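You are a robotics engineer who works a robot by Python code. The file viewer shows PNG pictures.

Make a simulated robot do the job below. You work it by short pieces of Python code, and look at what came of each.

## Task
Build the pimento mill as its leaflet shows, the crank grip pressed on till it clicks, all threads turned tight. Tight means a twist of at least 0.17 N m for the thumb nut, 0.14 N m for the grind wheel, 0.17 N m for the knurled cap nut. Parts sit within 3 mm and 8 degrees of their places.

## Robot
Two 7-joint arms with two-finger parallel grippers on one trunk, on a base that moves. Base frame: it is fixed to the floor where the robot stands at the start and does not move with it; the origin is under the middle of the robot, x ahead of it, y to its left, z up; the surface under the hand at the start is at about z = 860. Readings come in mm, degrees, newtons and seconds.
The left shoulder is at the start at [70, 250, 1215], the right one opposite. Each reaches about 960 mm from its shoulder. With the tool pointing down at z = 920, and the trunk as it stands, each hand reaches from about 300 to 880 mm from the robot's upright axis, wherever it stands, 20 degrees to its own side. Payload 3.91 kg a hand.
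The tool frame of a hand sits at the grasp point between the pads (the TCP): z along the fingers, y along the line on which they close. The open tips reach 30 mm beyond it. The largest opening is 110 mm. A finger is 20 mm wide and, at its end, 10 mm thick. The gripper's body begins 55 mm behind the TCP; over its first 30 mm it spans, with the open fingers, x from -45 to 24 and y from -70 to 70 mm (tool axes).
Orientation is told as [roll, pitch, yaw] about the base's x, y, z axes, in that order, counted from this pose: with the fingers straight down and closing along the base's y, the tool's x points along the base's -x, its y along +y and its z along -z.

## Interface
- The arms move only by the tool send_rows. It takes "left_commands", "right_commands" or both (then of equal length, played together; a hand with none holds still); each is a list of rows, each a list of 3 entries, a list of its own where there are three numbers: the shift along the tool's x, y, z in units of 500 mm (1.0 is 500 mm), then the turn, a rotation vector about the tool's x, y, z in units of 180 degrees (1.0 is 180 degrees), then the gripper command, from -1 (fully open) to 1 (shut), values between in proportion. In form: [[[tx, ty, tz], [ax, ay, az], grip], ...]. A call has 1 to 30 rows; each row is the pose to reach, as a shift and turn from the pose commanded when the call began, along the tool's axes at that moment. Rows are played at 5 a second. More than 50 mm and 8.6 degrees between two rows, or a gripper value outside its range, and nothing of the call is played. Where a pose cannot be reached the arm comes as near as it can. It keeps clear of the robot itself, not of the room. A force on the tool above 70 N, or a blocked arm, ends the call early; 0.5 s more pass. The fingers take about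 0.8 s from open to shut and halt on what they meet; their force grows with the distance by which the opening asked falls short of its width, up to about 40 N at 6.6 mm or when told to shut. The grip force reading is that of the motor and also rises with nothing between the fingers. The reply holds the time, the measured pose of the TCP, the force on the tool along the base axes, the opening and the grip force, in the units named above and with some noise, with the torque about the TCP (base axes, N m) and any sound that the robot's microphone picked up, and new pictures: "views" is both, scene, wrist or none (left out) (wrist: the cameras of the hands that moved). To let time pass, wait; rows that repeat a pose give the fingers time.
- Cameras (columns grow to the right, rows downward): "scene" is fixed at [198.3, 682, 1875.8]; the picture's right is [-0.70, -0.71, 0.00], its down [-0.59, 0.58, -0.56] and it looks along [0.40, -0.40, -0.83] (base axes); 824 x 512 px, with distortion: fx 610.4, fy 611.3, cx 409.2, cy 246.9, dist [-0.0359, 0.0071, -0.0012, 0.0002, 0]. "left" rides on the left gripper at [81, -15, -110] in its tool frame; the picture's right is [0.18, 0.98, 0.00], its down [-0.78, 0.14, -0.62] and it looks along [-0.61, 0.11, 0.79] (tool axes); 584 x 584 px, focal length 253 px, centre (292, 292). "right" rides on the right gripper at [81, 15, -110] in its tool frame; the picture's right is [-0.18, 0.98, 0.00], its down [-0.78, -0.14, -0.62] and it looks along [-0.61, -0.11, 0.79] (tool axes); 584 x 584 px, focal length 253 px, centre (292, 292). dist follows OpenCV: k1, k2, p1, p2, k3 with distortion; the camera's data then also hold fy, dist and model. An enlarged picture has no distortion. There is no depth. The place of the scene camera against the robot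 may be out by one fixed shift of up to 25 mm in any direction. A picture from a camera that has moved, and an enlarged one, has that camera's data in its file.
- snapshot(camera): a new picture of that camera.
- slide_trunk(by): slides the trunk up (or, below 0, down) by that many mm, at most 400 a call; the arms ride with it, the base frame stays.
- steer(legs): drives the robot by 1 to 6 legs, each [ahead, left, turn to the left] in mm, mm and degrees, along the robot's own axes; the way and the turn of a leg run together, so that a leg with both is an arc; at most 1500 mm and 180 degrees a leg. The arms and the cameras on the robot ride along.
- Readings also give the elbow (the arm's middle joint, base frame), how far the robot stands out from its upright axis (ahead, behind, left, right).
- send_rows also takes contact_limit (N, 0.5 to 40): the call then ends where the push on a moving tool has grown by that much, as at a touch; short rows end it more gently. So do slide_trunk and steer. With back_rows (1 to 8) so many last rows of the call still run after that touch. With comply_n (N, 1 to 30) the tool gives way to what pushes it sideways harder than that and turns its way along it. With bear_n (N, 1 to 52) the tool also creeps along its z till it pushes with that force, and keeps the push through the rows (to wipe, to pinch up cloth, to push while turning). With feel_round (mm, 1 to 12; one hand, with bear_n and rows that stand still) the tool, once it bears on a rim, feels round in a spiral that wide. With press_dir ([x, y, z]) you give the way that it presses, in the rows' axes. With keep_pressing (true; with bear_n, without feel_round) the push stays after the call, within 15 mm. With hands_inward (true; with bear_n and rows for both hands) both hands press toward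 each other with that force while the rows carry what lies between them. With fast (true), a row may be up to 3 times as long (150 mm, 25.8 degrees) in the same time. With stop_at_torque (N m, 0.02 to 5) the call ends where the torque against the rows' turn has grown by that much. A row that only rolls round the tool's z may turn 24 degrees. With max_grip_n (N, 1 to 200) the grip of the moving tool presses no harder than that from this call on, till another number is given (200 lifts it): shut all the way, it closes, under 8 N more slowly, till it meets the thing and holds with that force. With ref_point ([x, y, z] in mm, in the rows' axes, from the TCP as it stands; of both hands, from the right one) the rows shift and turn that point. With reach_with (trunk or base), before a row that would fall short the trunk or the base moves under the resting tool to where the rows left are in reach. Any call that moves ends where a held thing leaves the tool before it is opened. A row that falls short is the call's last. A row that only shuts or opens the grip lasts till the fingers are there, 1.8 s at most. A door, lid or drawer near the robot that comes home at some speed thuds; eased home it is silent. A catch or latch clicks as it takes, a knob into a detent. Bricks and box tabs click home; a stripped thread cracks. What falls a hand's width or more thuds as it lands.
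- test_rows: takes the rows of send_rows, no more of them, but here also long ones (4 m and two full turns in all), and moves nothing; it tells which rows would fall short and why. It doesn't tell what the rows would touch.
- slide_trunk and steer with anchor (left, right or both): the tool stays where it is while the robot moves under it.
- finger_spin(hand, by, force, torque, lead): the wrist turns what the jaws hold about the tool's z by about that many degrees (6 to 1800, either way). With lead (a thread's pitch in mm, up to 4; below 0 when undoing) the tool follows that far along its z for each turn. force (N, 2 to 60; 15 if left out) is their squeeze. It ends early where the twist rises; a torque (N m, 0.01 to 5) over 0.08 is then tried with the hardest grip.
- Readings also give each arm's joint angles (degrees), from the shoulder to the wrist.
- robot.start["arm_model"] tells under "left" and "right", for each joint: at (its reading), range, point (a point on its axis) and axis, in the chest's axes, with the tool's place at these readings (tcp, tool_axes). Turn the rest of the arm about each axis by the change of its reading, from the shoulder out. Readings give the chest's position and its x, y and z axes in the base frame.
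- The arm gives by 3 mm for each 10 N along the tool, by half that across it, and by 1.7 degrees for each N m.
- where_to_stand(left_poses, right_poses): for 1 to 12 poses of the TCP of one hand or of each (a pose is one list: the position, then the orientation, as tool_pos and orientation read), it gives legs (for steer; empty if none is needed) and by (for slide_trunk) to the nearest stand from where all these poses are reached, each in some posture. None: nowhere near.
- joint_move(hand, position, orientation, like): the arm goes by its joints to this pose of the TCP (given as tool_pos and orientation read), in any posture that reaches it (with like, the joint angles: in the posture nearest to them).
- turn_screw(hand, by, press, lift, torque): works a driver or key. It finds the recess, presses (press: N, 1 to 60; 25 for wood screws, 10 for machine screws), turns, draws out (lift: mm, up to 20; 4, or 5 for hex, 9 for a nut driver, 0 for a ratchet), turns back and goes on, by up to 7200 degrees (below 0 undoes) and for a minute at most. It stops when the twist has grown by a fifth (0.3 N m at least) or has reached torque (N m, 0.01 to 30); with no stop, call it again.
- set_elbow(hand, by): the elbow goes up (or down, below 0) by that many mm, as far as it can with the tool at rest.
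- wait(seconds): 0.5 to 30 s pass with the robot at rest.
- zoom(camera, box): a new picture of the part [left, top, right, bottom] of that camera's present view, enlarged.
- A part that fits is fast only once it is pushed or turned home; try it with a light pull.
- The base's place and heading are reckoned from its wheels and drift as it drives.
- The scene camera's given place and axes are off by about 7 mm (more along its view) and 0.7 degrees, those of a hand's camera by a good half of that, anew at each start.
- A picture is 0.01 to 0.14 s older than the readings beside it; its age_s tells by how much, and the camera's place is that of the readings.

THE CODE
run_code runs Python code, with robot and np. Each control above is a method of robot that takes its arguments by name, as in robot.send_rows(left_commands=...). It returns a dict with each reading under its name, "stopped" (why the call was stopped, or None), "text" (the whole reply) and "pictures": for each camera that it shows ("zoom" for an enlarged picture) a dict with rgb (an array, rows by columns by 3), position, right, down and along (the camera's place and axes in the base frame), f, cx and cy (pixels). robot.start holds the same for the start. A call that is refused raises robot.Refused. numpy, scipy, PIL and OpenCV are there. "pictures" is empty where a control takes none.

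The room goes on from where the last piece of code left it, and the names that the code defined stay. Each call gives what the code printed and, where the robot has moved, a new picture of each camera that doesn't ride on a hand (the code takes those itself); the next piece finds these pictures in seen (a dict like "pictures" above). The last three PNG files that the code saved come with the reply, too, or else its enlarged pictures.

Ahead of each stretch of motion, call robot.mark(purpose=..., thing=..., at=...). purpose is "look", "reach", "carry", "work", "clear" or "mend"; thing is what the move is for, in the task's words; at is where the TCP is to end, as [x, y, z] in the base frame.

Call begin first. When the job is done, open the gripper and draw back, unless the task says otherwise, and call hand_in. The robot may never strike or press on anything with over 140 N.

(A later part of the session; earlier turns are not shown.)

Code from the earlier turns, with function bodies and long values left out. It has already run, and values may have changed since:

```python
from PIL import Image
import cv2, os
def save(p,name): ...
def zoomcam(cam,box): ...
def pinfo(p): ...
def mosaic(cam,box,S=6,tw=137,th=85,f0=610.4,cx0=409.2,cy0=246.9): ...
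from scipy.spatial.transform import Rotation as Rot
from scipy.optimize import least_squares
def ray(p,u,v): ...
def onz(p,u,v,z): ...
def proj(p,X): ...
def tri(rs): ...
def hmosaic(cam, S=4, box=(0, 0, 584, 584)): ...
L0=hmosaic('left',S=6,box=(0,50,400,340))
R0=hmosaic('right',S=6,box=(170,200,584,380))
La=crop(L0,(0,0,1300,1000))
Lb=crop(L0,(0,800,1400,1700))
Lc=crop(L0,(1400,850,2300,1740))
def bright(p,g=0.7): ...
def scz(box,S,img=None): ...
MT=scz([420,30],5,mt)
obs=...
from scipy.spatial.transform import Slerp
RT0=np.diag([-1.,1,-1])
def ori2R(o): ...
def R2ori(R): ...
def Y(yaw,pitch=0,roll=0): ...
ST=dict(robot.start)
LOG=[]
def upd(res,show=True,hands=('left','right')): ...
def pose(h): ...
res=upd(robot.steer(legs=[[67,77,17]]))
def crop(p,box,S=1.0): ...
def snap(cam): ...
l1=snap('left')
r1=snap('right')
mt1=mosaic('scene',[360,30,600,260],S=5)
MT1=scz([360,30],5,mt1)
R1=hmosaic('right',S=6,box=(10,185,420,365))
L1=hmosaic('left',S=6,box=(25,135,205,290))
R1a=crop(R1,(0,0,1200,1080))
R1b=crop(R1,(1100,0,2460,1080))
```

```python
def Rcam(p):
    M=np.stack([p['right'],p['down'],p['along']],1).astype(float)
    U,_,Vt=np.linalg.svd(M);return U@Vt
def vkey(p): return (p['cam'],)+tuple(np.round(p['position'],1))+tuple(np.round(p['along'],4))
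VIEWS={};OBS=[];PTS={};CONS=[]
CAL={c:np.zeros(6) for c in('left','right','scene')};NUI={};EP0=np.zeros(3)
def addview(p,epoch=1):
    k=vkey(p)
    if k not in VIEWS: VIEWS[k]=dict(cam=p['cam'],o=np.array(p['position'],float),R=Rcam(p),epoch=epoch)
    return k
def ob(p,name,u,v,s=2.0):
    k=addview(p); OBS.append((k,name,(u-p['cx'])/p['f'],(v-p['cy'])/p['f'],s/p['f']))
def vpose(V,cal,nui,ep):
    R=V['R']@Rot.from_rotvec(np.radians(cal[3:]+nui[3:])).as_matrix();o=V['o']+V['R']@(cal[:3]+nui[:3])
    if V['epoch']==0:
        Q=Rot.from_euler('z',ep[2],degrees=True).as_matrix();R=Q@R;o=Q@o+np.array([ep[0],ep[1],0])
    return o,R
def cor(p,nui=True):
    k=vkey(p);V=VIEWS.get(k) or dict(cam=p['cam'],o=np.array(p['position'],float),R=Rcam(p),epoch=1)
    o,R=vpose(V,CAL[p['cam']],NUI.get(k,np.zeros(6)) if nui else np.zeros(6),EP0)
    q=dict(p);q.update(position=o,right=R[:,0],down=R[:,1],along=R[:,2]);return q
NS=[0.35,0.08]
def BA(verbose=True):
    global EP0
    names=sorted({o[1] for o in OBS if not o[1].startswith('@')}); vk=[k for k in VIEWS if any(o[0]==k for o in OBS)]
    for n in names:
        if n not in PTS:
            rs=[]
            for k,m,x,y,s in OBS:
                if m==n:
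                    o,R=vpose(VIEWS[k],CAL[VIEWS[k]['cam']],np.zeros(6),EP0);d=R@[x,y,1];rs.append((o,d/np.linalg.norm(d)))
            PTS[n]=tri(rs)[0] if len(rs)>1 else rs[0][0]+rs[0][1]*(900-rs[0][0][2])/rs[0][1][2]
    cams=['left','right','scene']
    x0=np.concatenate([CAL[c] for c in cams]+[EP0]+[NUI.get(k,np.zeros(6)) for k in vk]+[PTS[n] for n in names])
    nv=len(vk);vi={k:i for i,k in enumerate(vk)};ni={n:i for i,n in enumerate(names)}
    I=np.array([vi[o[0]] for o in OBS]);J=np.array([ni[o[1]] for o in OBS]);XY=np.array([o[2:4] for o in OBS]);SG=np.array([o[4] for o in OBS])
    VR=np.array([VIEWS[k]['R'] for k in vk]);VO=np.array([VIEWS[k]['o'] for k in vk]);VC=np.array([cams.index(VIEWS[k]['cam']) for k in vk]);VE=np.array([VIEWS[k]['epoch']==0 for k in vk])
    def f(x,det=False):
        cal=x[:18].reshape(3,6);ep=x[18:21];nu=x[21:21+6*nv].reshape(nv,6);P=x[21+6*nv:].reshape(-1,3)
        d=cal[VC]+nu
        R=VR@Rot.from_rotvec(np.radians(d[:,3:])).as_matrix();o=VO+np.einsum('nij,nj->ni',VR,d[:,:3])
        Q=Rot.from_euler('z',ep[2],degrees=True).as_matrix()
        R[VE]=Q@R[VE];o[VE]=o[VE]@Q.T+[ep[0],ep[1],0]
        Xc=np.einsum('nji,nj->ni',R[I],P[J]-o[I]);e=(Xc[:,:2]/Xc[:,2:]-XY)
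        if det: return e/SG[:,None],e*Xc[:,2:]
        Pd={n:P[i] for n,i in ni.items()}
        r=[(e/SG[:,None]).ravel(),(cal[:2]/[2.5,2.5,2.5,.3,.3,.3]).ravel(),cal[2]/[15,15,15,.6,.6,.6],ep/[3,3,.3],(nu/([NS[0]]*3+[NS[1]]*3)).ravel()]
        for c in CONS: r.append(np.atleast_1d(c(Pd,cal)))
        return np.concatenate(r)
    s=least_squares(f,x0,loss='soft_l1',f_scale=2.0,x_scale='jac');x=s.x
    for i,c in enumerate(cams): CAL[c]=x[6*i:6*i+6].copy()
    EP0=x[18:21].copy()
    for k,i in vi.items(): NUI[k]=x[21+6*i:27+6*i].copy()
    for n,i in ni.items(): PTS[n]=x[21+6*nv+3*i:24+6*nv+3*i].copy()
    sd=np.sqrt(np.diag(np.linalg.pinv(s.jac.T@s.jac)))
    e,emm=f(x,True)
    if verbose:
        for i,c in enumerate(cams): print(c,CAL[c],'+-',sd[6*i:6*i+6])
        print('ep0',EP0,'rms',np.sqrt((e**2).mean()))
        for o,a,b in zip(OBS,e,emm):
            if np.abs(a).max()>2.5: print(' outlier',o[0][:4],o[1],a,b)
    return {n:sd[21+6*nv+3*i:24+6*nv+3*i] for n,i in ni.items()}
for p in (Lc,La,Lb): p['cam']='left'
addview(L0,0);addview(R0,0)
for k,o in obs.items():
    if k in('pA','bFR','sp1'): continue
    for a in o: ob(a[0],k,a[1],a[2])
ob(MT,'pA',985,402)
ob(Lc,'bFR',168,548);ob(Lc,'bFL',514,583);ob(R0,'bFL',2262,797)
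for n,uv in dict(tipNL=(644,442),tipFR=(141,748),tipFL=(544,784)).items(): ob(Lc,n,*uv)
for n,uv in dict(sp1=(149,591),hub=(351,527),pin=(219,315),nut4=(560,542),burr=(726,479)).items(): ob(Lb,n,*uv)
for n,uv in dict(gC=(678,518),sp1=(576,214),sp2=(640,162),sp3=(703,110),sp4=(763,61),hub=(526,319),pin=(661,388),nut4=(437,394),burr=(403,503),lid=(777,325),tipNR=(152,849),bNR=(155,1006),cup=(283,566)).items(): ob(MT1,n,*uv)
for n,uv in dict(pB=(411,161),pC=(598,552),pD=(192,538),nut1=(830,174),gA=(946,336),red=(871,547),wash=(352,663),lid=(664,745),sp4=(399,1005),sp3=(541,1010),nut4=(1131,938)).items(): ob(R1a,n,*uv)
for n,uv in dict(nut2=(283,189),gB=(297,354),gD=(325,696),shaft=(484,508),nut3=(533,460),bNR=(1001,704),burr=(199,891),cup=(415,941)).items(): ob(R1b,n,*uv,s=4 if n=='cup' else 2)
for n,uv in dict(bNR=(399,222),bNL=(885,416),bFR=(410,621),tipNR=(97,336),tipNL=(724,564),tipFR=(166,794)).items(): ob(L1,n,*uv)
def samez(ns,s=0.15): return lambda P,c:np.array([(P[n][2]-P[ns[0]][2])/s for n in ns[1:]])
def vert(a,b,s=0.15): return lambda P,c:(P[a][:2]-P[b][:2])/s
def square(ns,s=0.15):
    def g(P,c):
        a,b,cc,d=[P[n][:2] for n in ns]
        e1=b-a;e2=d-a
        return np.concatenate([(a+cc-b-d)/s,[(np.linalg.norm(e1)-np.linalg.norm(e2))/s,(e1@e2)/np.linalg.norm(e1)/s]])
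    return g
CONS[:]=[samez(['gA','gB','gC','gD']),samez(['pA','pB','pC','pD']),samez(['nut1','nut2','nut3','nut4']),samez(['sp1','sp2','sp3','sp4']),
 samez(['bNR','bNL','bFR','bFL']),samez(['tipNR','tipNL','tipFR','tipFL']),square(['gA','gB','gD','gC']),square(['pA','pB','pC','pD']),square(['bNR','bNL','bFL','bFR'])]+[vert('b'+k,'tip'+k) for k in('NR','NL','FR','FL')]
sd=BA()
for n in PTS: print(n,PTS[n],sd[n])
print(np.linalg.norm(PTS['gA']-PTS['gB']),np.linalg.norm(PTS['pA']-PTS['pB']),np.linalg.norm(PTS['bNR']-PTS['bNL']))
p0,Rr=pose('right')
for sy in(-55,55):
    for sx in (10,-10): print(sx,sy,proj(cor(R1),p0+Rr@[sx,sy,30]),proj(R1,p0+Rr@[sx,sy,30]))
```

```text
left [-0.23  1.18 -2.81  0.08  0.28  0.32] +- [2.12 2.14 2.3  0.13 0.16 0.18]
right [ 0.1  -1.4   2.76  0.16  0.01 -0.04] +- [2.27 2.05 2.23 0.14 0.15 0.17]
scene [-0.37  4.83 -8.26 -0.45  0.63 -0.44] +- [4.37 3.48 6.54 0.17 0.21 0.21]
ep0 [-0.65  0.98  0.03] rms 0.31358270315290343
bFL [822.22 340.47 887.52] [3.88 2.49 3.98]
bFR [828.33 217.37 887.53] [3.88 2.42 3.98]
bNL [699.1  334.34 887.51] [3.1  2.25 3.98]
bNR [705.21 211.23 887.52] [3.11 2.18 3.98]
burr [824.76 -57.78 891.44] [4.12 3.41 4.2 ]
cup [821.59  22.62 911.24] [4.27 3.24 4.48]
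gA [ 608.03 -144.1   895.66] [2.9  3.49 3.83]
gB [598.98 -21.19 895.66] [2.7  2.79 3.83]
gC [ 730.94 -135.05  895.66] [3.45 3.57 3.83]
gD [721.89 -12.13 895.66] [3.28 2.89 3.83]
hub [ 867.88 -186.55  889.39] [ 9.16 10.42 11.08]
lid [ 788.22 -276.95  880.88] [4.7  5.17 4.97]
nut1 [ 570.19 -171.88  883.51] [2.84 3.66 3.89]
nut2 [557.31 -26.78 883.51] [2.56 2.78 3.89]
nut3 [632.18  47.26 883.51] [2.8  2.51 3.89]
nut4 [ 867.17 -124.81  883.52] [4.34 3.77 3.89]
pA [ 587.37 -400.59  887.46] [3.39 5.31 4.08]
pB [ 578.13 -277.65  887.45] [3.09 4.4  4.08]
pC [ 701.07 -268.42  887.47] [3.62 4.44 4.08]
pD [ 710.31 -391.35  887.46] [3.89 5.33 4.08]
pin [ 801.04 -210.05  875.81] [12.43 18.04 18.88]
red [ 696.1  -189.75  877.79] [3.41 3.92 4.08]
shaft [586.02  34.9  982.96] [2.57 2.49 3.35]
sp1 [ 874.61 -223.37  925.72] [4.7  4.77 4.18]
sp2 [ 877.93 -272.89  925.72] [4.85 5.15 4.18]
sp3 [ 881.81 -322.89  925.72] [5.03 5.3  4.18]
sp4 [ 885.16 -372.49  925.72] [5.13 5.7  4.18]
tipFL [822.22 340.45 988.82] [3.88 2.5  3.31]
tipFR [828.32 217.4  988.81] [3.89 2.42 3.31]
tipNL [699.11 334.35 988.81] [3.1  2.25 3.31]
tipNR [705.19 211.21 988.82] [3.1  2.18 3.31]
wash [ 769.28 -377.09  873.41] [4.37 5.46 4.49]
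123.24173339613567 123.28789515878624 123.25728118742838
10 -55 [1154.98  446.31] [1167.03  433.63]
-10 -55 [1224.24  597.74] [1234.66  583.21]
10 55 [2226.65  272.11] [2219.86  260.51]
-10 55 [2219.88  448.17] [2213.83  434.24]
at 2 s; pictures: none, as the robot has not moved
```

```python
from scipy.ndimage import map_coordinates, gaussian_filter, gaussian_filter1d
def circ(c,r,a,n=None):
    if n is None: e1=np.array([1.,0,0]);e2=np.array([0,1.,0])
    else:
        n=np.array(n,float)/np.linalg.norm(n);e1=np.array([1.,0,0]);e1=e1-n*(e1@n);e1/=np.linalg.norm(e1);e2=np.cross(n,e1)
    return np.asarray(c,float)+r*(np.cos(a)[:,None]*e1+np.sin(a)[:,None]*e2)
def edges(p,c,r,w,arc=None,N=90,n=None,thr=2.0):
    # arc: (a0,a1) degrees, measured from the direction toward the camera
    a0=np.arctan2(*(p['position'][:2]-np.array(c[:2]))[::-1])
    a=a0+np.radians(np.concatenate([np.linspace(x,y,max(4,int(N*(y-x)/360))) for x,y in (arc or [(0,356)])]))
    uv=proj(p,circ(c,r,a,n));t=proj(p,circ(c,r,a+1e-3,n))-uv;t/=np.linalg.norm(t,axis=1)[:,None];nr=np.stack([t[:,1],-t[:,0]],1)
    H,W=p['rgb'].shape[:2];ok=(uv[:,0]>w+2)&(uv[:,0]<W-w-2)&(uv[:,1]>w+2)&(uv[:,1]<H-w-2)
    a,uv,t,nr=a[ok],uv[ok],t[ok],nr[ok]
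    s=np.arange(-w-2,w+2.01,0.5);im=255*(p['rgb']/255.)**0.7
    pr=0
    for dt in(-1,0,1):
        q=uv[:,None]+nr[:,None]*s[None,:,None]+dt*t[:,None]-0.5
        pr=pr+np.stack([map_coordinates(im[...,k],[q[...,1],q[...,0]],order=1,mode='nearest') for k in range(3)],-1)/3
    g=np.linalg.norm(gaussian_filter1d(pr,1.6,axis=1,order=1),axis=2)*2
    gw=g*np.exp(-0.5*(s/(w*0.9))**2);gw[:,:4]=0;gw[:,-4:]=0
    i=gw.argmax(1);k=np.arange(len(i));den=g[k,i-1]-2*g[k,i]+g[k,i+1]
    off=np.clip(0.5*(g[k,i-1]-g[k,i+1])/np.where(np.abs(den)<1e-9,-1,den),-1,1)
    ok=g[k,i]>thr
    return a[ok],(uv+nr*(s[i]+0.5*off)[:,None])[ok],nr[ok]
def fitc(pics,c,r,fix='',ws=(10,6,3),arc=None,n=None,verbose=True):
    x=np.array(list(c)+[r],float);free=[i for i,k in enumerate('xyzr') if k not in fix]
    for w in ws:
        E=[edges(p,x[:3],x[3],w,arc,n=n) for p in pics]
        def f(y):
            z=x.copy();z[free]=y
            return np.concatenate([((proj(p,circ(z[:3],z[3],a,n))-e)*nr).sum(1) for p,(a,e,nr) in zip(pics,E)])
        s=least_squares(f,x[free],loss='cauchy',f_scale=max(0.7,w/5));x[free]=s.x
    if verbose: print('circle',x,'n',len(s.fun),'inl',int((np.abs(s.fun)<1.2).sum()),'med',round(float(np.median(np.abs(s.fun))),2))
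    return x
def over(p,circles=(),pts=(),lines=(),g=0.7,S=1):
    im=np.ascontiguousarray(bright(p,g)['rgb']);cols=[(0,255,255),(255,0,255),(0,255,0),(255,255,0),(80,160,255)]
    if S!=1: im=cv2.resize(im,None,fx=S,fy=S,interpolation=cv2.INTER_CUBIC)
    for i,c in enumerate(circles):
        for u,v in proj(p,circ(c[:3],c[3],np.linspace(0,2*np.pi,49),c[4:7] if len(c)>4 else None))*S:
            if abs(u)<1e4 and abs(v)<1e4: cv2.circle(im,(int(u*8-4),int(v*8-4)),8,cols[i%5],-1,cv2.LINE_AA,3)
    for X in pts:
        u,v=proj(p,X)*S;cv2.drawMarker(im,(int(u),int(v)),(255,0,0),cv2.MARKER_CROSS,12,1)
    for A,B in lines:
        a=proj(p,A)*S;b=proj(p,B)*S;cv2.line(im,(int(a[0]*8-4),int(a[1]*8-4)),(int(b[0]*8-4),int(b[1]*8-4)),(0,255,255),1,cv2.LINE_AA,3)
    return im
def show(ims,name='a.png',cols=None):
    if not isinstance(ims,list): ims=[ims]
    ims=[bright(i)['rgb'] if isinstance(i,dict) else i for i in ims];cols=cols or min(len(ims),3 if len(ims)!=4 else 2)
    h=max(i.shape[0] for i in ims);w=max(i.shape[1] for i in ims);rows=(len(ims)+cols-1)//cols
    o=np.zeros((h*rows,w*cols,3),np.uint8)
    for k,i in enumerate(ims): o[h*(k//cols):h*(k//cols)+i.shape[0],w*(k%cols):w*(k%cols)+i.shape[1]]=i
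    Image.fromarray(o).save(name)
def around(p,X,half=200,S=1):
    u,v=proj(p,X);return crop(p,(u-half,v-half,u+half,v+half),S)
BC=np.mean([PTS['b'+k] for k in('NR','NL','FR','FL')],0);print(BC)
ps=[around(cor(p),BC,170) for p in(L0,L1,R0)]
ring=fitc(ps,BC+[0,0,5],31,ws=(12,8,5,3))
show([over(p,[ring,[*BC,ring[3]]],S=1.5) for p in ps])
ps=[around(cor(p),PTS['cup']-[0,0,15],130) for p in(MT1,R1)]
cup=fitc(ps,PTS['cup'],26,ws=(8,5,3))
show([over(p,[cup,[*cup[:2],871,cup[3]]],S=2) for p in ps],'b.png')
```

```text
[763.71 275.85 887.52]
circle [763.6  276.1  891.45  30.01] n 263 inl 175 med 0.69
circle [821.65  23.89 912.52  25.76] n 150 inl 132 med 0.32
at 2 s; pictures: a.png, b.png
```

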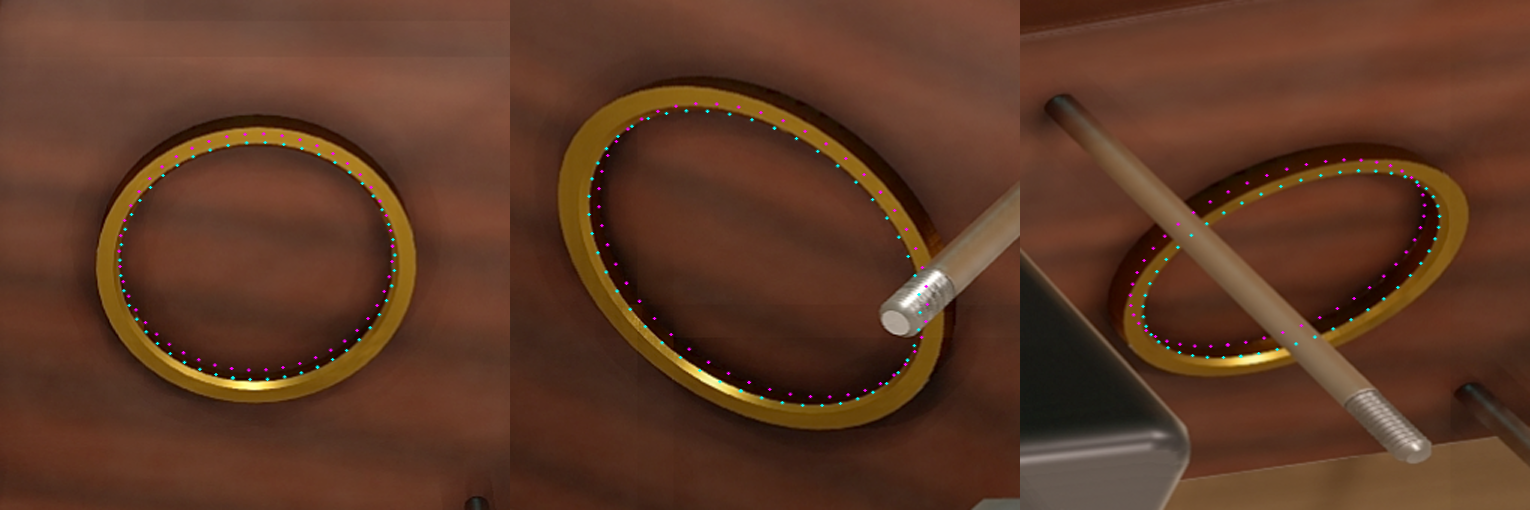

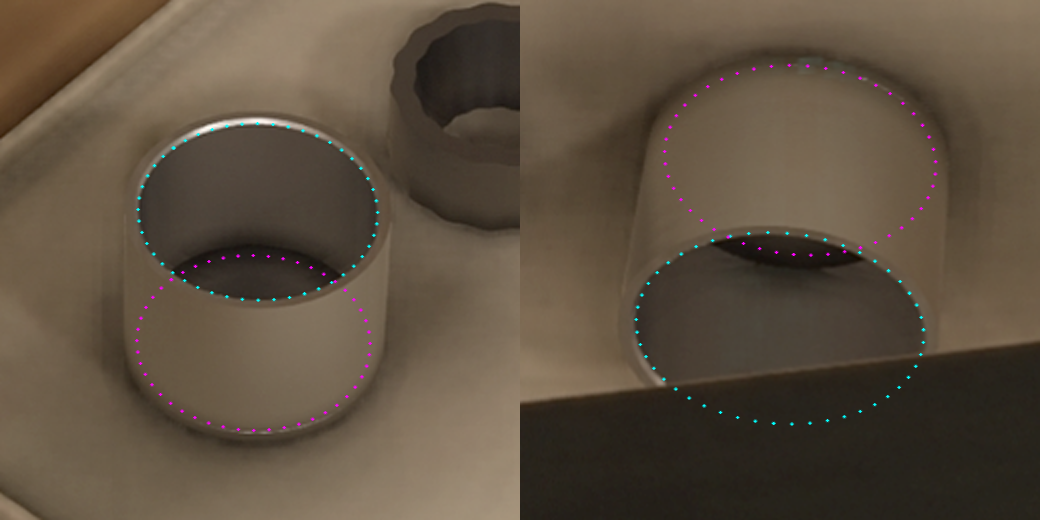

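```python
GAP={'left':110.,'right':110.}
def g2c(g): return float(np.clip(1-2*g/110.,-1,1))
def mkpath(p0,R0,g0,wps,v=42,w=8.0,blend=40,acc=3,vend=None):
    # wps: list of (pos,R or None,gap or None); corners are rounded, speed ramps up and down
    Ps=[np.array(p0,float)];Rs=[R0];Gs=[g0]
    for wp in wps:
        wp=list(wp)+[None]*(3-len(wp))
        Ps.append(np.array(wp[0],float));Rs.append(Rs[-1] if wp[1] is None else wp[1]);Gs.append(Gs[-1] if wp[2] is None else wp[2])
    Ps=np.array(Ps);rv=[np.zeros(3)]
    for a,b in zip(Rs[:-1],Rs[1:]): rv.append(rv[-1]+Rot.from_matrix(b@a.T).as_rotvec())
    L=np.array([max(np.linalg.norm(Ps[i+1]-Ps[i])/v,np.degrees(np.linalg.norm(rv[i+1]-rv[i]))/w,1e-3) for i in range(len(Ps)-1)])
    T=np.concatenate([[0],np.cumsum(L)]);sl=Slerp(T,Rot.from_matrix(np.array(Rs)))
    def P(t):
        for i in range(1,len(Ps)-1):
            d=min(blend/v,L[i-1]*0.5,L[i]*0.5)
            if abs(t-T[i])<d:
                s=(t-T[i]+d)/(2*d);A=Ps[i]+(Ps[i-1]-Ps[i])*d/L[i-1];B=Ps[i]+(Ps[i+1]-Ps[i])*d/L[i]
                return (1-s)**2*A+2*s*(1-s)*Ps[i]+s*s*B
        return np.array([np.interp(t,T,Ps[:,k]) for k in range(3)])
    n=1
    while True:
        k=np.arange(1,n+1);sp=np.minimum(1,np.minimum(k/(acc+0.),(n+1-k)/(acc+0.5)))
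        if sp.sum()>=T[-1]-1e-9: break
        n+=1
    ts=np.minimum(np.cumsum(sp)/sp.sum()*T[-1],T[-1])
    return [(P(t),sl(t).as_matrix(),float(np.interp(t,T,Gs))) for t in ts]
def torows(p0,R0,path):
    return [[(R0.T@(p-p0)/500).tolist(),(Rot.from_matrix(R0.T@R).as_rotvec()/np.pi).tolist(),g2c(g)] for p,R,g in path]
def shelf_ok(path):
    bad=[]
    for p,R,g in path:
        W=p-190*R[:,2];edge=712-(W[1]-40)*0.05
        dx=max(0,edge-W[0]-20);dz=max(0,1295-W[2])
        if np.hypot(dx,dz)<55: bad.append(p.round(0))
    return bad
def move(h,wps,test=False,show_=True,v=42,w=8.0,blend=40,acc=3,**kw):
    p0,R0=pose(h);path=mkpath(p0,R0,GAP[h],wps,v,w,blend,acc)
    bad=shelf_ok(path)
    if bad: raise Exception('shelf '+str(bad))
    if test:
        sub=path if len(path)<=30 else [path[int(i)] for i in np.linspace(0,len(path)-1,30)]
        t=robot.test_rows(**{h+'_commands':torows(p0,R0,sub)});print(len(path),'rows;',t['text']);return t
    while path:
        part,path=path[:30],path[30:]
        res=upd(robot.send_rows(**{h+'_commands':torows(p0,R0,part)},**kw),show_ and not path,hands=(h,))
        GAP[h]=part[-1][2];p0,R0=part[-1][:2]
        if res['stopped']:
            if not show_ or path: print('STOPPED',res['stopped'])
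            break
    return res
def rel(h,d,**kw):
    p0,R0=pose(h);return move(h,[(p0+np.array(d,float),R0,kw.pop('gap',None))],**kw)
def grip(h,gap,n=1,**kw):
    GAP[h]=gap
    return upd(robot.send_rows(**{h+'_commands':[[[0,0,0],[0,0,0],g2c(gap)]]*n},**kw),hands=(h,))
def zat(cam,X,S=6.,base=None):
    b=base or snap(cam);u,v=proj(cor(b),X);H,W=b['rgb'].shape[:2];tw,th=W/S,H/S
    x=float(np.clip(u-tw/2,0,W-tw));y=float(np.clip(v-th/2,0,H-th))
    p=zoomcam(cam,[x,y,x+tw,y+th]);p['cam']=cam;return p
wps=[([590,400,1080],Y(10),95),([615,290,1038],Y(2.85),88)]
move('left',wps+[([763.6,276,1035],),([763.6,276,918],),([555,220,918],)],test=True)
robot.mark(purpose='reach',thing="the mill's base, by its brass ring",at=[763.6,276,918])
move('left',wps)
l2=snap('left');save(l2,'a.png')
```

```text
21 rows; every row is in reach
t 5.4 stopped: None
  left [614.7, 291.5, 1039.6] [0.0, 0.2, 3.0] F [-1.1, 0.2, -0.7] T [0.01, 0.01, -0.05] gap 88.0 gf 0.1 elb [375.4, 576.9, 1213.0] q [  89.   21.  -86.   92.  -91.   93. -123.]
  >> left joints allow a turn about the tool's z of: [40.0, -290.0]
at 5 s; pictures: scene, a.png
```

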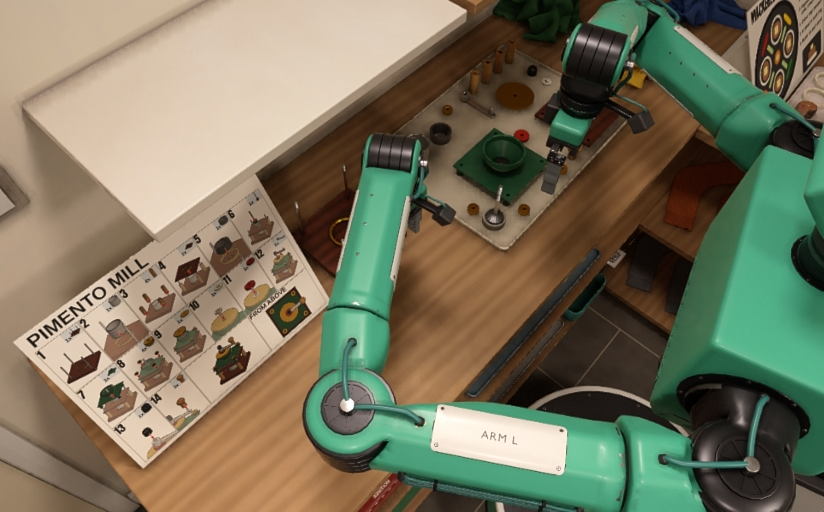

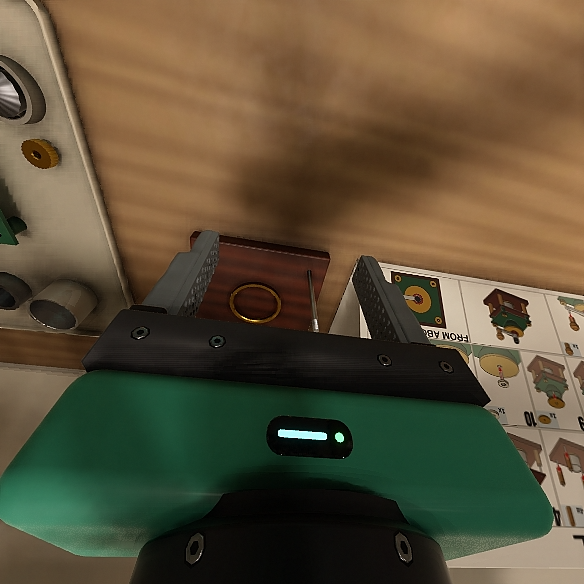

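```python
def obc(p,name,c,r,s=1.5,ws=(8,5,3),arc=None,fix='z'):
    q=cor(p);x=fitc([q],c,r,fix=fix,ws=ws,arc=arc);u,v=proj(q,x[:3]);ob(p,name,u,v,s);return x
z1=zat('left',BC+[-10,20,20],S=5.5,base=l2);z2=zat('left',PTS['nut3'],base=l2);z3=zat('left',PTS['cup'],base=l2)
ps=[around(cor(p),BC,170) for p in(L0,L1,R0)]+[cor(z1)]
ringo=fitc(ps,[763.6,276.1,893.5],35,ws=(6,4,3))
xs=[obc(p,'ring',ringo[:3],ringo[3],ws=(5,3)) for p in (L0,L1,R0,z1)]
xc=[obc(p,'cup2',cup[:3],cup[3],ws=(8,5,3)) for p in (MT1,R1,z3)]
show([over(cor(z1),[xs[3]],[PTS['bNL'],PTS['tipNL']]),over(cor(z2),pts=[PTS['nut3']]),over(cor(z3),[xc[2]])])
```

```text
circle [763.59 276.21 892.7   34.81] n 353 inl 230 med 0.73
circle [764.28 275.93 892.7   34.8 ] n 89 inl 89 med 0.05
circle [763.38 276.22 892.7   34.82] n 89 inl 87 med 0.08
circle [763.97 276.2  892.7   34.8 ] n 86 inl 85 med 0.06
circle [763.19 276.85 892.7   34.74] n 89 inl 89 med 0.08
circle [821.53  23.99 912.52  25.76] n 89 inl 89 med 0.1
circle [822.27  23.8  912.52  25.89] n 59 inl 53 med 0.33
circle [821.46  25.18 912.52  25.72] n 89 inl 83 med 0.13
at 5 s; pictures: a.png
```

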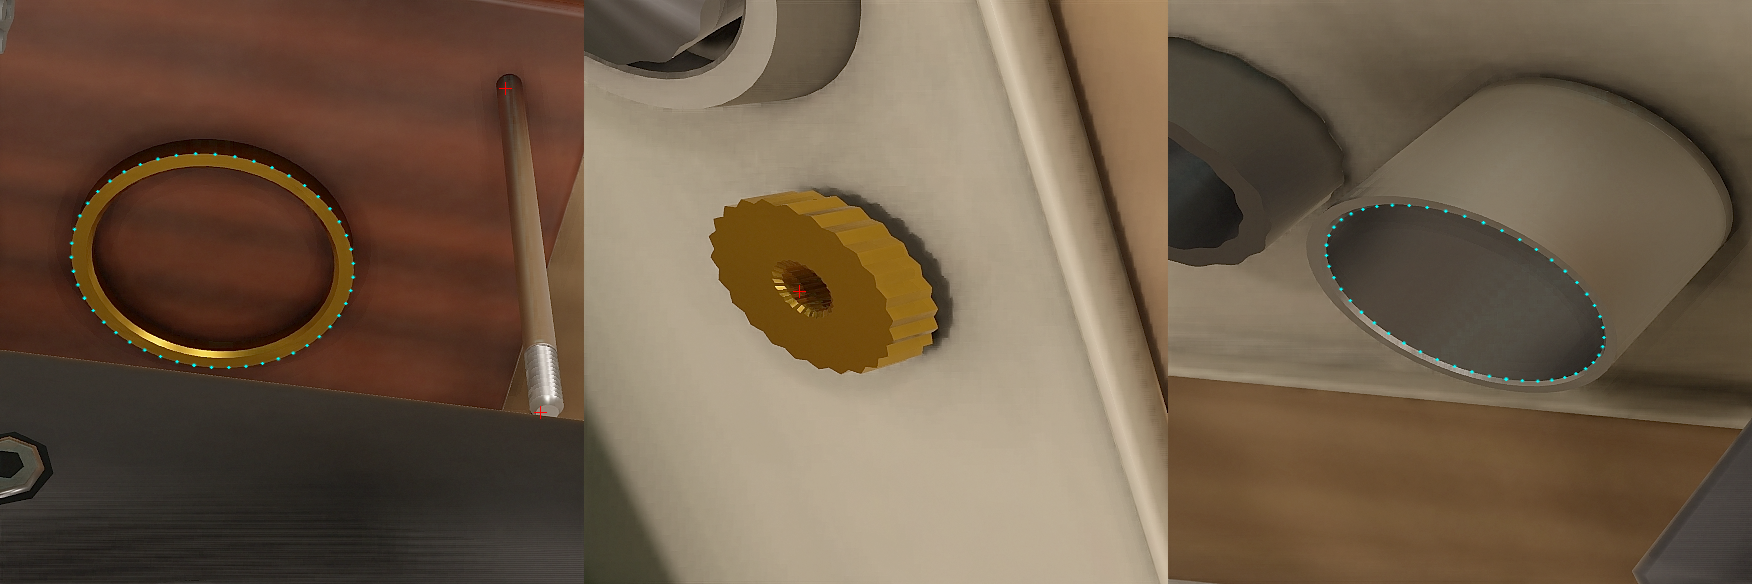

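```python
ob(z1,'bNL',509,84);ob(z1,'tipNL',547,414,3);ob(z2,'nut3',218,289)
CONS.append(lambda P,c:(P['ring'][:2]-np.mean([P['b'+k][:2] for k in('NR','NL','FR','FL')],0))/0.15)
sd=BA();print(PTS['ring'],PTS['bNL'],PTS['tipNL'],sd['ring'])
c=PTS['ring']
move('left',[([c[0],c[1],1034],Y(2.85),88),([c[0],c[1],965],)],blend=22,v=36)
l3=snap('left');save(l3,'a.png')
```

```text
left [-0.51  1.34 -2.6   0.07  0.26  0.37] +- [1.86 1.93 2.19 0.12 0.16 0.15]
right [ 0.88 -1.21  2.91  0.17 -0.01 -0.02] +- [1.8  1.91 2.14 0.14 0.14 0.16]
scene [ 0.08  4.25 -7.96 -0.48  0.61 -0.42] +- [4.01 3.38 4.34 0.16 0.2  0.2 ]
ep0 [-0.97  1.2   0.07] rms 0.3285020602524899
[763.05 276.19 893.56] [698.56 334.51 888.16] [698.59 334.52 989.5 ] [2.58 2.23 2.61]
t 7.6 stopped: None
  left [762.0, 276.1, 964.1] [0.0, -0.1, 3.1] F [-0.4, -0.2, 0.2] T [0.01, 0.02, 0.0] gap 88.0 gf 0.1 elb [434.0, 454.4, 1177.8] q [  84.    2.  -89.   50.  -95.   86. -145.]
  >> left joints allow a turn about the tool's z of: [20.0, -320.0]
at 8 s; pictures: scene, a.png
```

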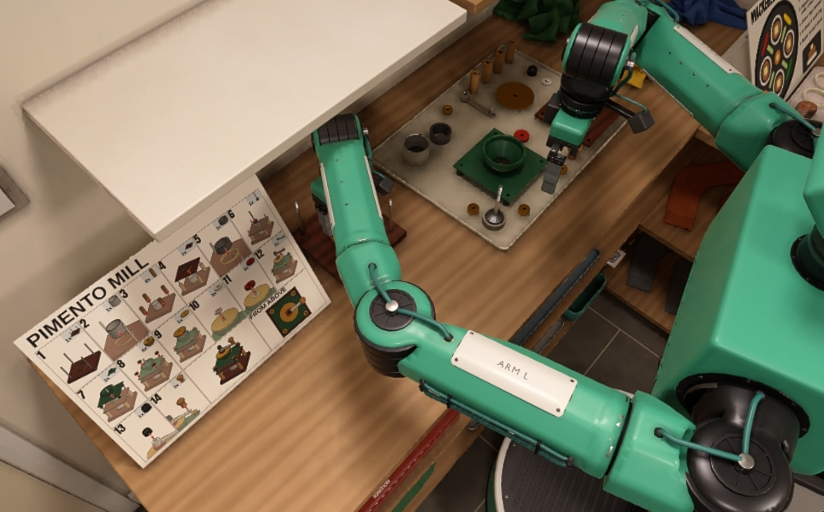

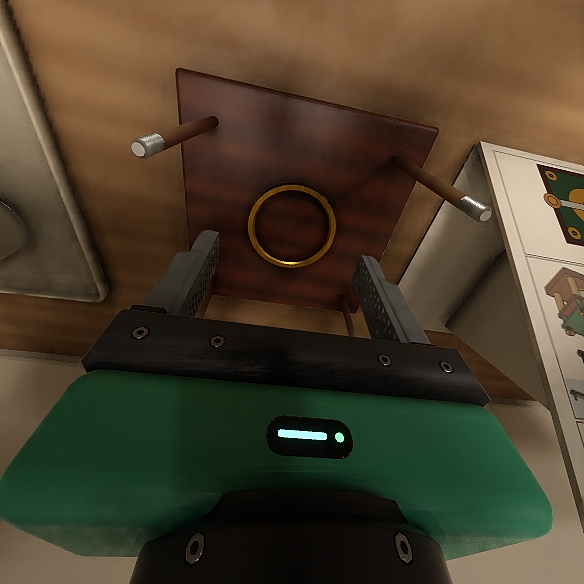

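```python
z1=zat('left',PTS['ring'],S=5,base=l3);z2=zat('left',PTS['tipNR']-[0,0,25],S=5,base=l3);z3=zat('left',PTS['tipNL']-[0,0,25],S=5,base=l3)
x=obc(z1,'ring',PTS['ring'],34.8,ws=(10,5,3))
show([over(cor(z1),[x]),over(cor(z2),[[*PTS['tipNR'],2.2],[*PTS['bNR'],3]]),over(cor(z3),[[*PTS['tipNL'],2.2],[*PTS['bNL'],3]])])
print(l3['position'],z1['position'])
```

```text
circle [764.4  276.36 893.56  34.32] n 89 inl 89 med 0.11
[ 682.9  256.8 1076.6] [ 682.9  256.8 1076.6]
at 8 s; pictures: a.png
```

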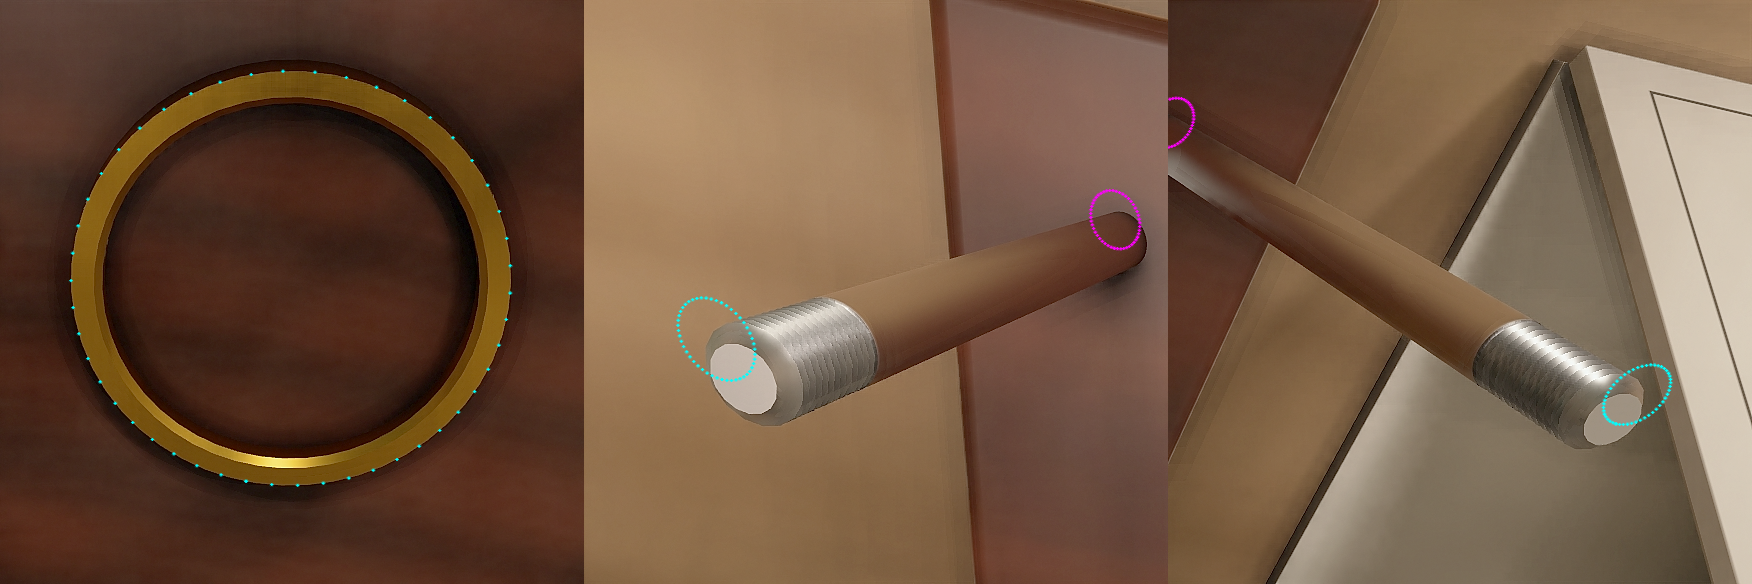

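```python
SOBS=[];RAD={};RADP={}
def obc(p,name,c,r,s=1.0,ws=(8,5,3),arc=None,fix='z',size=True):
    q=cor(p);x=fitc([q],c,r,fix=fix,ws=ws,arc=arc);u,v=proj(q,x[:3]);k=addview(p)
    OBS[:]=[o for o in OBS if not(o[0]==k and o[1]==name)];SOBS[:]=[o for o in SOBS if not(o[0]==k and o[1]==name)]
    ob(p,name,u,v,s);PTS.setdefault(name,x[:3].copy())
    if size: SOBS.append((k,name,x[3]/np.linalg.norm(x[:3]-q['position']),0.35*s/p['f']));RAD.setdefault(name,x[3])
    return x
from scipy.sparse import lil_matrix
def BA(verbose=True):
    global EP0
    names=sorted({o[1] for o in OBS}); used={o[0] for o in OBS}; vk=[k for k in VIEWS if k in used]; rn=sorted({o[1] for o in SOBS})
    for n in names:
        if n not in PTS:
            rs=[]
            for k,m,x,y,s in OBS:
                if m==n:
                    o,R=vpose(VIEWS[k],CAL[VIEWS[k]['cam']],np.zeros(6),EP0);d=R@[x,y,1];rs.append((o,d/np.linalg.norm(d)))
            PTS[n]=tri(rs)[0] if len(rs)>1 else rs[0][0]+rs[0][1]*(900-rs[0][0][2])/rs[0][1][2]
    cams=['left','right','scene']
    x0=np.concatenate([CAL[c] for c in cams]+[EP0]+[NUI.get(k,np.zeros(6)) for k in vk]+[PTS[n] for n in names]+[[RAD[n] for n in rn]])
    nv=len(vk);vi={k:i for i,k in enumerate(vk)};ni={n:i for i,n in enumerate(names)};e0=21+6*nv;e1=e0+3*len(names)
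    I=np.array([vi[o[0]] for o in OBS]);J=np.array([ni[o[1]] for o in OBS]);XY=np.array([o[2:4] for o in OBS]);SG=np.array([o[4] for o in OBS])
    SI=np.array([vi[o[0]] for o in SOBS],int);SJ=np.array([ni[o[1]] for o in SOBS],int);SK=np.array([rn.index(o[1]) for o in SOBS],int);SV=np.array([o[2] for o in SOBS]);SS=np.array([o[3] for o in SOBS])
    VR=np.array([VIEWS[k]['R'] for k in vk]);VO=np.array([VIEWS[k]['o'] for k in vk]);VC=np.array([cams.index(VIEWS[k]['cam']) for k in vk]);VE=np.array([VIEWS[k]['epoch']==0 for k in vk])
    def f(x,det=False):
        cal=x[:18].reshape(3,6);ep=x[18:21];nu=x[21:e0].reshape(nv,6);P=x[e0:e1].reshape(-1,3);rad=x[e1:]
        d=cal[VC]+nu
        R=VR@Rot.from_rotvec(np.radians(d[:,3:])).as_matrix();o=VO+np.einsum('nij,nj->ni',VR,d[:,:3])
        Q=Rot.from_euler('z',ep[2],degrees=True).as_matrix()
        R[VE]=Q@R[VE];o[VE]=o[VE]@Q.T+[ep[0],ep[1],0]
        Xc=np.einsum('nji,nj->ni',R[I],P[J]-o[I]);e=(Xc[:,:2]/Xc[:,2:]-XY)
        es=(rad[SK]/np.linalg.norm(P[SJ]-o[SI],axis=1)-SV)/SS
        if det: return e/SG[:,None],e*Xc[:,2:],es
        Pd={n:P[i] for n,i in ni.items()}
        r=[(e/SG[:,None]).ravel(),es,(cal[:2]/[2.5,2.5,2.5,.3,.3,.3]).ravel(),cal[2]/[15,15,15,.6,.6,.6],ep/[3,3,.3],(nu/([NS[0]]*3+[NS[1]]*3)).ravel()]
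        r.append(np.array([(rad[rn.index(n)]-v[0])/v[1] for n,v in RADP.items() if n in rn]))
        for c in CONS: r.append(np.atleast_1d(c(Pd,cal)))
        return np.concatenate(r)
    s=least_squares(f,x0,loss='soft_l1',f_scale=2.0,x_scale='jac',max_nfev=40);x=s.x
    for i,c in enumerate(cams): CAL[c]=x[6*i:6*i+6].copy()
    EP0=x[18:21].copy()
    for k,i in vi.items(): NUI[k]=x[21+6*i:27+6*i].copy()
    for n,i in ni.items(): PTS[n]=x[e0+3*i:e0+3+3*i].copy()
    for i,n in enumerate(rn): RAD[n]=x[e1+i]
    sd=np.sqrt(np.diag(np.linalg.pinv(s.jac.T@s.jac)))
    e,emm,es=f(x,True)
    if verbose:
        for i,c in enumerate(cams): print(c,CAL[c],'+-',sd[6*i:6*i+6])
        print('rms',np.sqrt((e**2).mean()).round(2),'size rms',np.sqrt((es**2).mean()).round(2),'nui rms',np.sqrt((x[21:e0].reshape(nv,6)**2).mean(0)))
        for o,a,b in zip(OBS,e,emm):
            if np.abs(a).max()>2.5: print(' outlier',o[0][:4],o[1],a,b)
    return {n:sd[e0+3*i:e0+3+3*i] for n,i in ni.items()}
ob(z2,'tipNR',159.5,378.5,1.5);ob(z3,'tipNL',444.5,418,1.5);ob(z2,'bNR',539,240,3)
for p in (L0,L1,R0,ps[3] if False else z1): obc(p,'ring',PTS['ring'],34.6,ws=(8,5,3))
NS[:]=[0.5,0.1]
sd=BA();print(PTS['ring'],RAD,PTS['bNL'],PTS['tipNL'],sd['ring'],NUI[vkey(z1)]);print(np.linalg.norm(PTS['bNR']-PTS['bNL']))
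```

```text
circle [763.47 276.21 893.56  34.72] n 89 inl 89 med 0.05
circle [762.76 276.45 893.56  34.73] n 89 inl 87 med 0.08
circle [763.05 276.27 893.56  34.72] n 86 inl 85 med 0.06
circle [764.4  276.36 893.56  34.32] n 89 inl 89 med 0.11
left [-0.56  1.68 -2.18  0.01  0.41  0.26] +- [1.88 1.92 2.21 0.1  0.12 0.14]
right [-0.16 -0.57  3.71  0.16  0.03 -0.12] +- [1.74 1.87 2.15 0.14 0.14 0.15]
scene [ -0.45   4.27 -12.23  -0.49   0.53  -0.51] +- [3.97 3.44 4.15 0.17 0.2  0.19]
rms 0.36 size rms 0.46 nui rms [0.15 0.11 0.21 0.03 0.04 0.02]
[766.01 277.25 890.88] {'ring': np.float64(34.881422809475474)} [700.94 335.78 885.52] [700.92 335.8  987.68] [2.19 2.05 2.33] [-0.05 -0.14 -0.36 -0.01  0.01  0.01]
123.73313359125265
at 8 s; pictures: none, as the robot has not moved
```

```python
c=PTS['ring']
move('left',[([c[0],c[1],921],Y(2.85),80)],v=20)
def creep(h,dz,step=1.5,lim=3,d=(0,0,-1),**kw):
    p0,R0=pose(h);n=int(np.ceil(dz/step));d=np.array(d,float)
    path=[(p0+d*dz*(i+1)/n,R0,GAP[h]) for i in range(n)]
    return upd(robot.send_rows(**{h+'_commands':torows(p0,R0,path)},contact_limit=lim,**kw),hands=(h,))
creep('left',11)
l4=snap('left');save(l4,'a.png')
```

```text
t 9.1 stopped: None
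  left [765.9, 276.6, 922.0] [-0.1, -0.2, 2.4] F [0.3, 0.2, 0.8] T [0.0, 0.03, 0.01] gap 80.4 gf 0.1 elb [434.1, 445.2, 1159.9] q [  81.    0.  -90.   47.  -96.   83. -148.]
  >> left joints allow a turn about the tool's z of: [20.0, -320.0]
t 11.4 stopped: stopped in row 8 (left hand): the force on the tool changed by as much as was asked; the commanded pose now lies on the row's line, as far along as the tool got
  left [766.7, 275.9, 911.5] [0.0, -0.2, 2.4] F [0.6, -0.4, 1.5] T [0.04, -0.03, -0.01] gap 80.4 gf 0.1 elb [434.5, 441.7, 1154.2] q [  81.   -0.  -91.   46.  -96.   82. -148.]
  >> left joints allow a turn about the tool's z of: [20.0, -320.0]
  >> stopped in row 8 (left hand): the force on the tool changed by as much as was asked; the commanded pose now lies on the row's line, as far along as the tool got
at 11 s; pictures: scene, a.png
```

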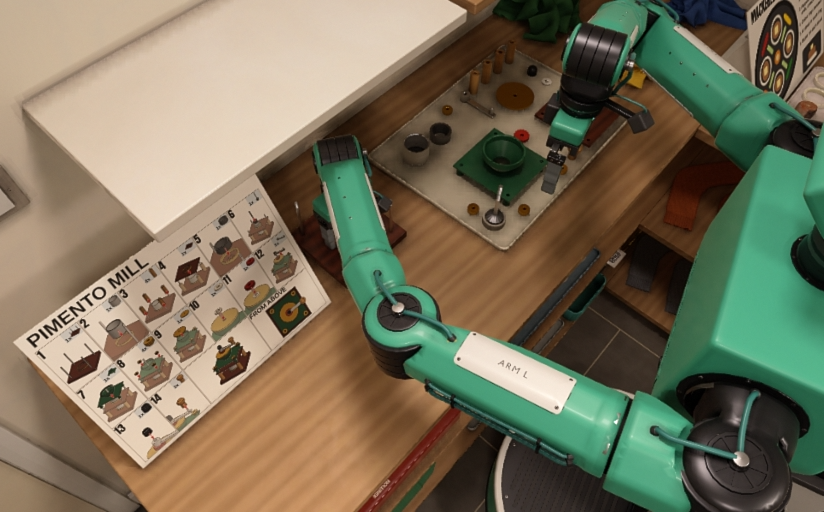

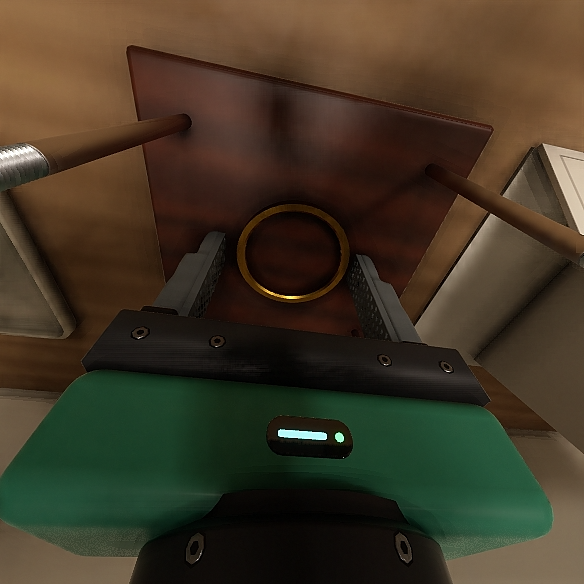

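```python
z1=zat('left',PTS['ring'],S=3,base=l4)
x=obc(z1,'ring',PTS['ring'],34.9,ws=(10,5,3))
RADP['ring']=(35,0.15)
CONS.append(lambda P,c:(P['bNR'][2]-881.8)/1.0)
sd=BA();print(PTS['ring'],RAD,PTS['bNL'],PTS['tipNL'],sd['ring'],NUI[vkey(z1)]);print(np.linalg.norm(PTS['bNR']-PTS['bNL']))
p0,R0_=pose('left')
show([over(cor(z1),[[*PTS['ring'],RAD['ring']]],[p0+R0_@[sx,sy*40.2,30] for sx in(-10,10) for sy in(-1,1)],S=2)])
```

```text
circle [765.96 277.63 890.88  34.86] n 89 inl 89 med 0.1
left [-0.4   0.57  0.31  0.02  0.42  0.24] +- [1.86 1.65 1.43 0.09 0.12 0.14]
right [-0.21 -1.51  5.92  0.18  0.04 -0.14] +- [1.73 1.73 1.65 0.14 0.13 0.15]
scene [ -1.     5.64 -11.14  -0.49   0.52  -0.55] +- [3.9  3.31 3.91 0.17 0.2  0.19]
rms 0.36 size rms 0.36 nui rms [0.16 0.13 0.18 0.03 0.04 0.02]
[766.78 277.75 887.8 ] {'ring': np.float64(34.93924807066071)} [701.59 336.31 882.4 ] [701.57 336.34 984.77] [2.01 1.99 1.01] [-0.18 -0.05  0.06  0.   -0.02 -0.  ]
123.89357511802564
at 11 s; pictures: a.png
```

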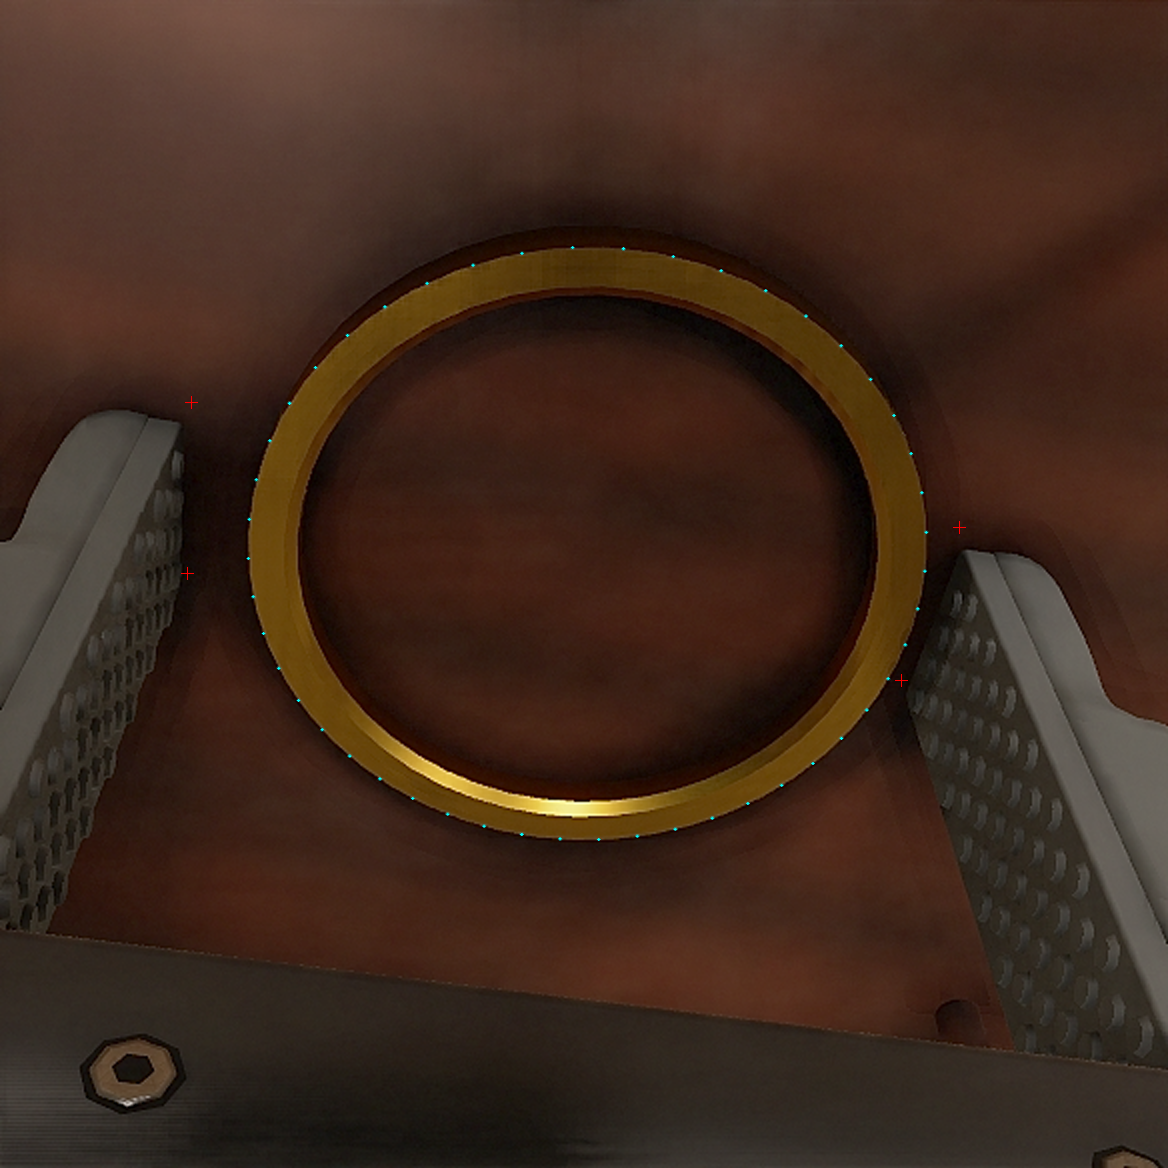

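```python
def step(h,d,gap=None,n=1,**kw):
    p0,R0=pose(h)
    if gap is not None: GAP[h]=gap
    path=[(p0+np.array(d,float),R0,GAP[h])]*n
    return upd(robot.send_rows(**{h+'_commands':torows(p0,R0,path)},**kw),hands=(h,))
step('left',[0,1.0,0.8],gap=60,n=4)
l5=snap('left');z1=zat('left',PTS['ring'],S=3,base=l5)
robot.mark(purpose='carry',thing="the mill's base, drawn out from under the shelf",at=[555,220,912])
d=np.array([555-766.,220-277,0]);d/=np.linalg.norm(d)
creep('left',12,step=4,lim=14,d=d)
l6=snap('left');z2=zat('left',PTS['ring']+12*d,S=3,base=l6)
show([z1,z2,l6])
```

```text
t 12.3 stopped: None
  left [768.2, 277.3, 911.8] [0.1, 0.0, 2.4] F [-0.5, 1.7, 0.0] T [0.07, 0.0, 0.02] gap 69.6 gf 37.6 elb [434.5, 441.7, 1154.2] q [  81.   -0.  -91.   46.  -96.   83. -148.]
  >> left joints allow a turn about the tool's z of: [20.0, -320.0]
t 13.3 stopped: None
  left [758.3, 273.7, 912.6] [-0.1, -0.3, 2.4] F [5.1, 1.0, 0.8] T [0.12, -0.17, 0.03] gap 69.7 gf 37.5 elb [427.3, 452.2, 1155.1] q [  81.    2.  -91.   50.  -97.   82. -145.]
  >> left joints allow a turn about the tool's z of: [20.0, -320.0]
at 13 s; pictures: scene, a.png
```

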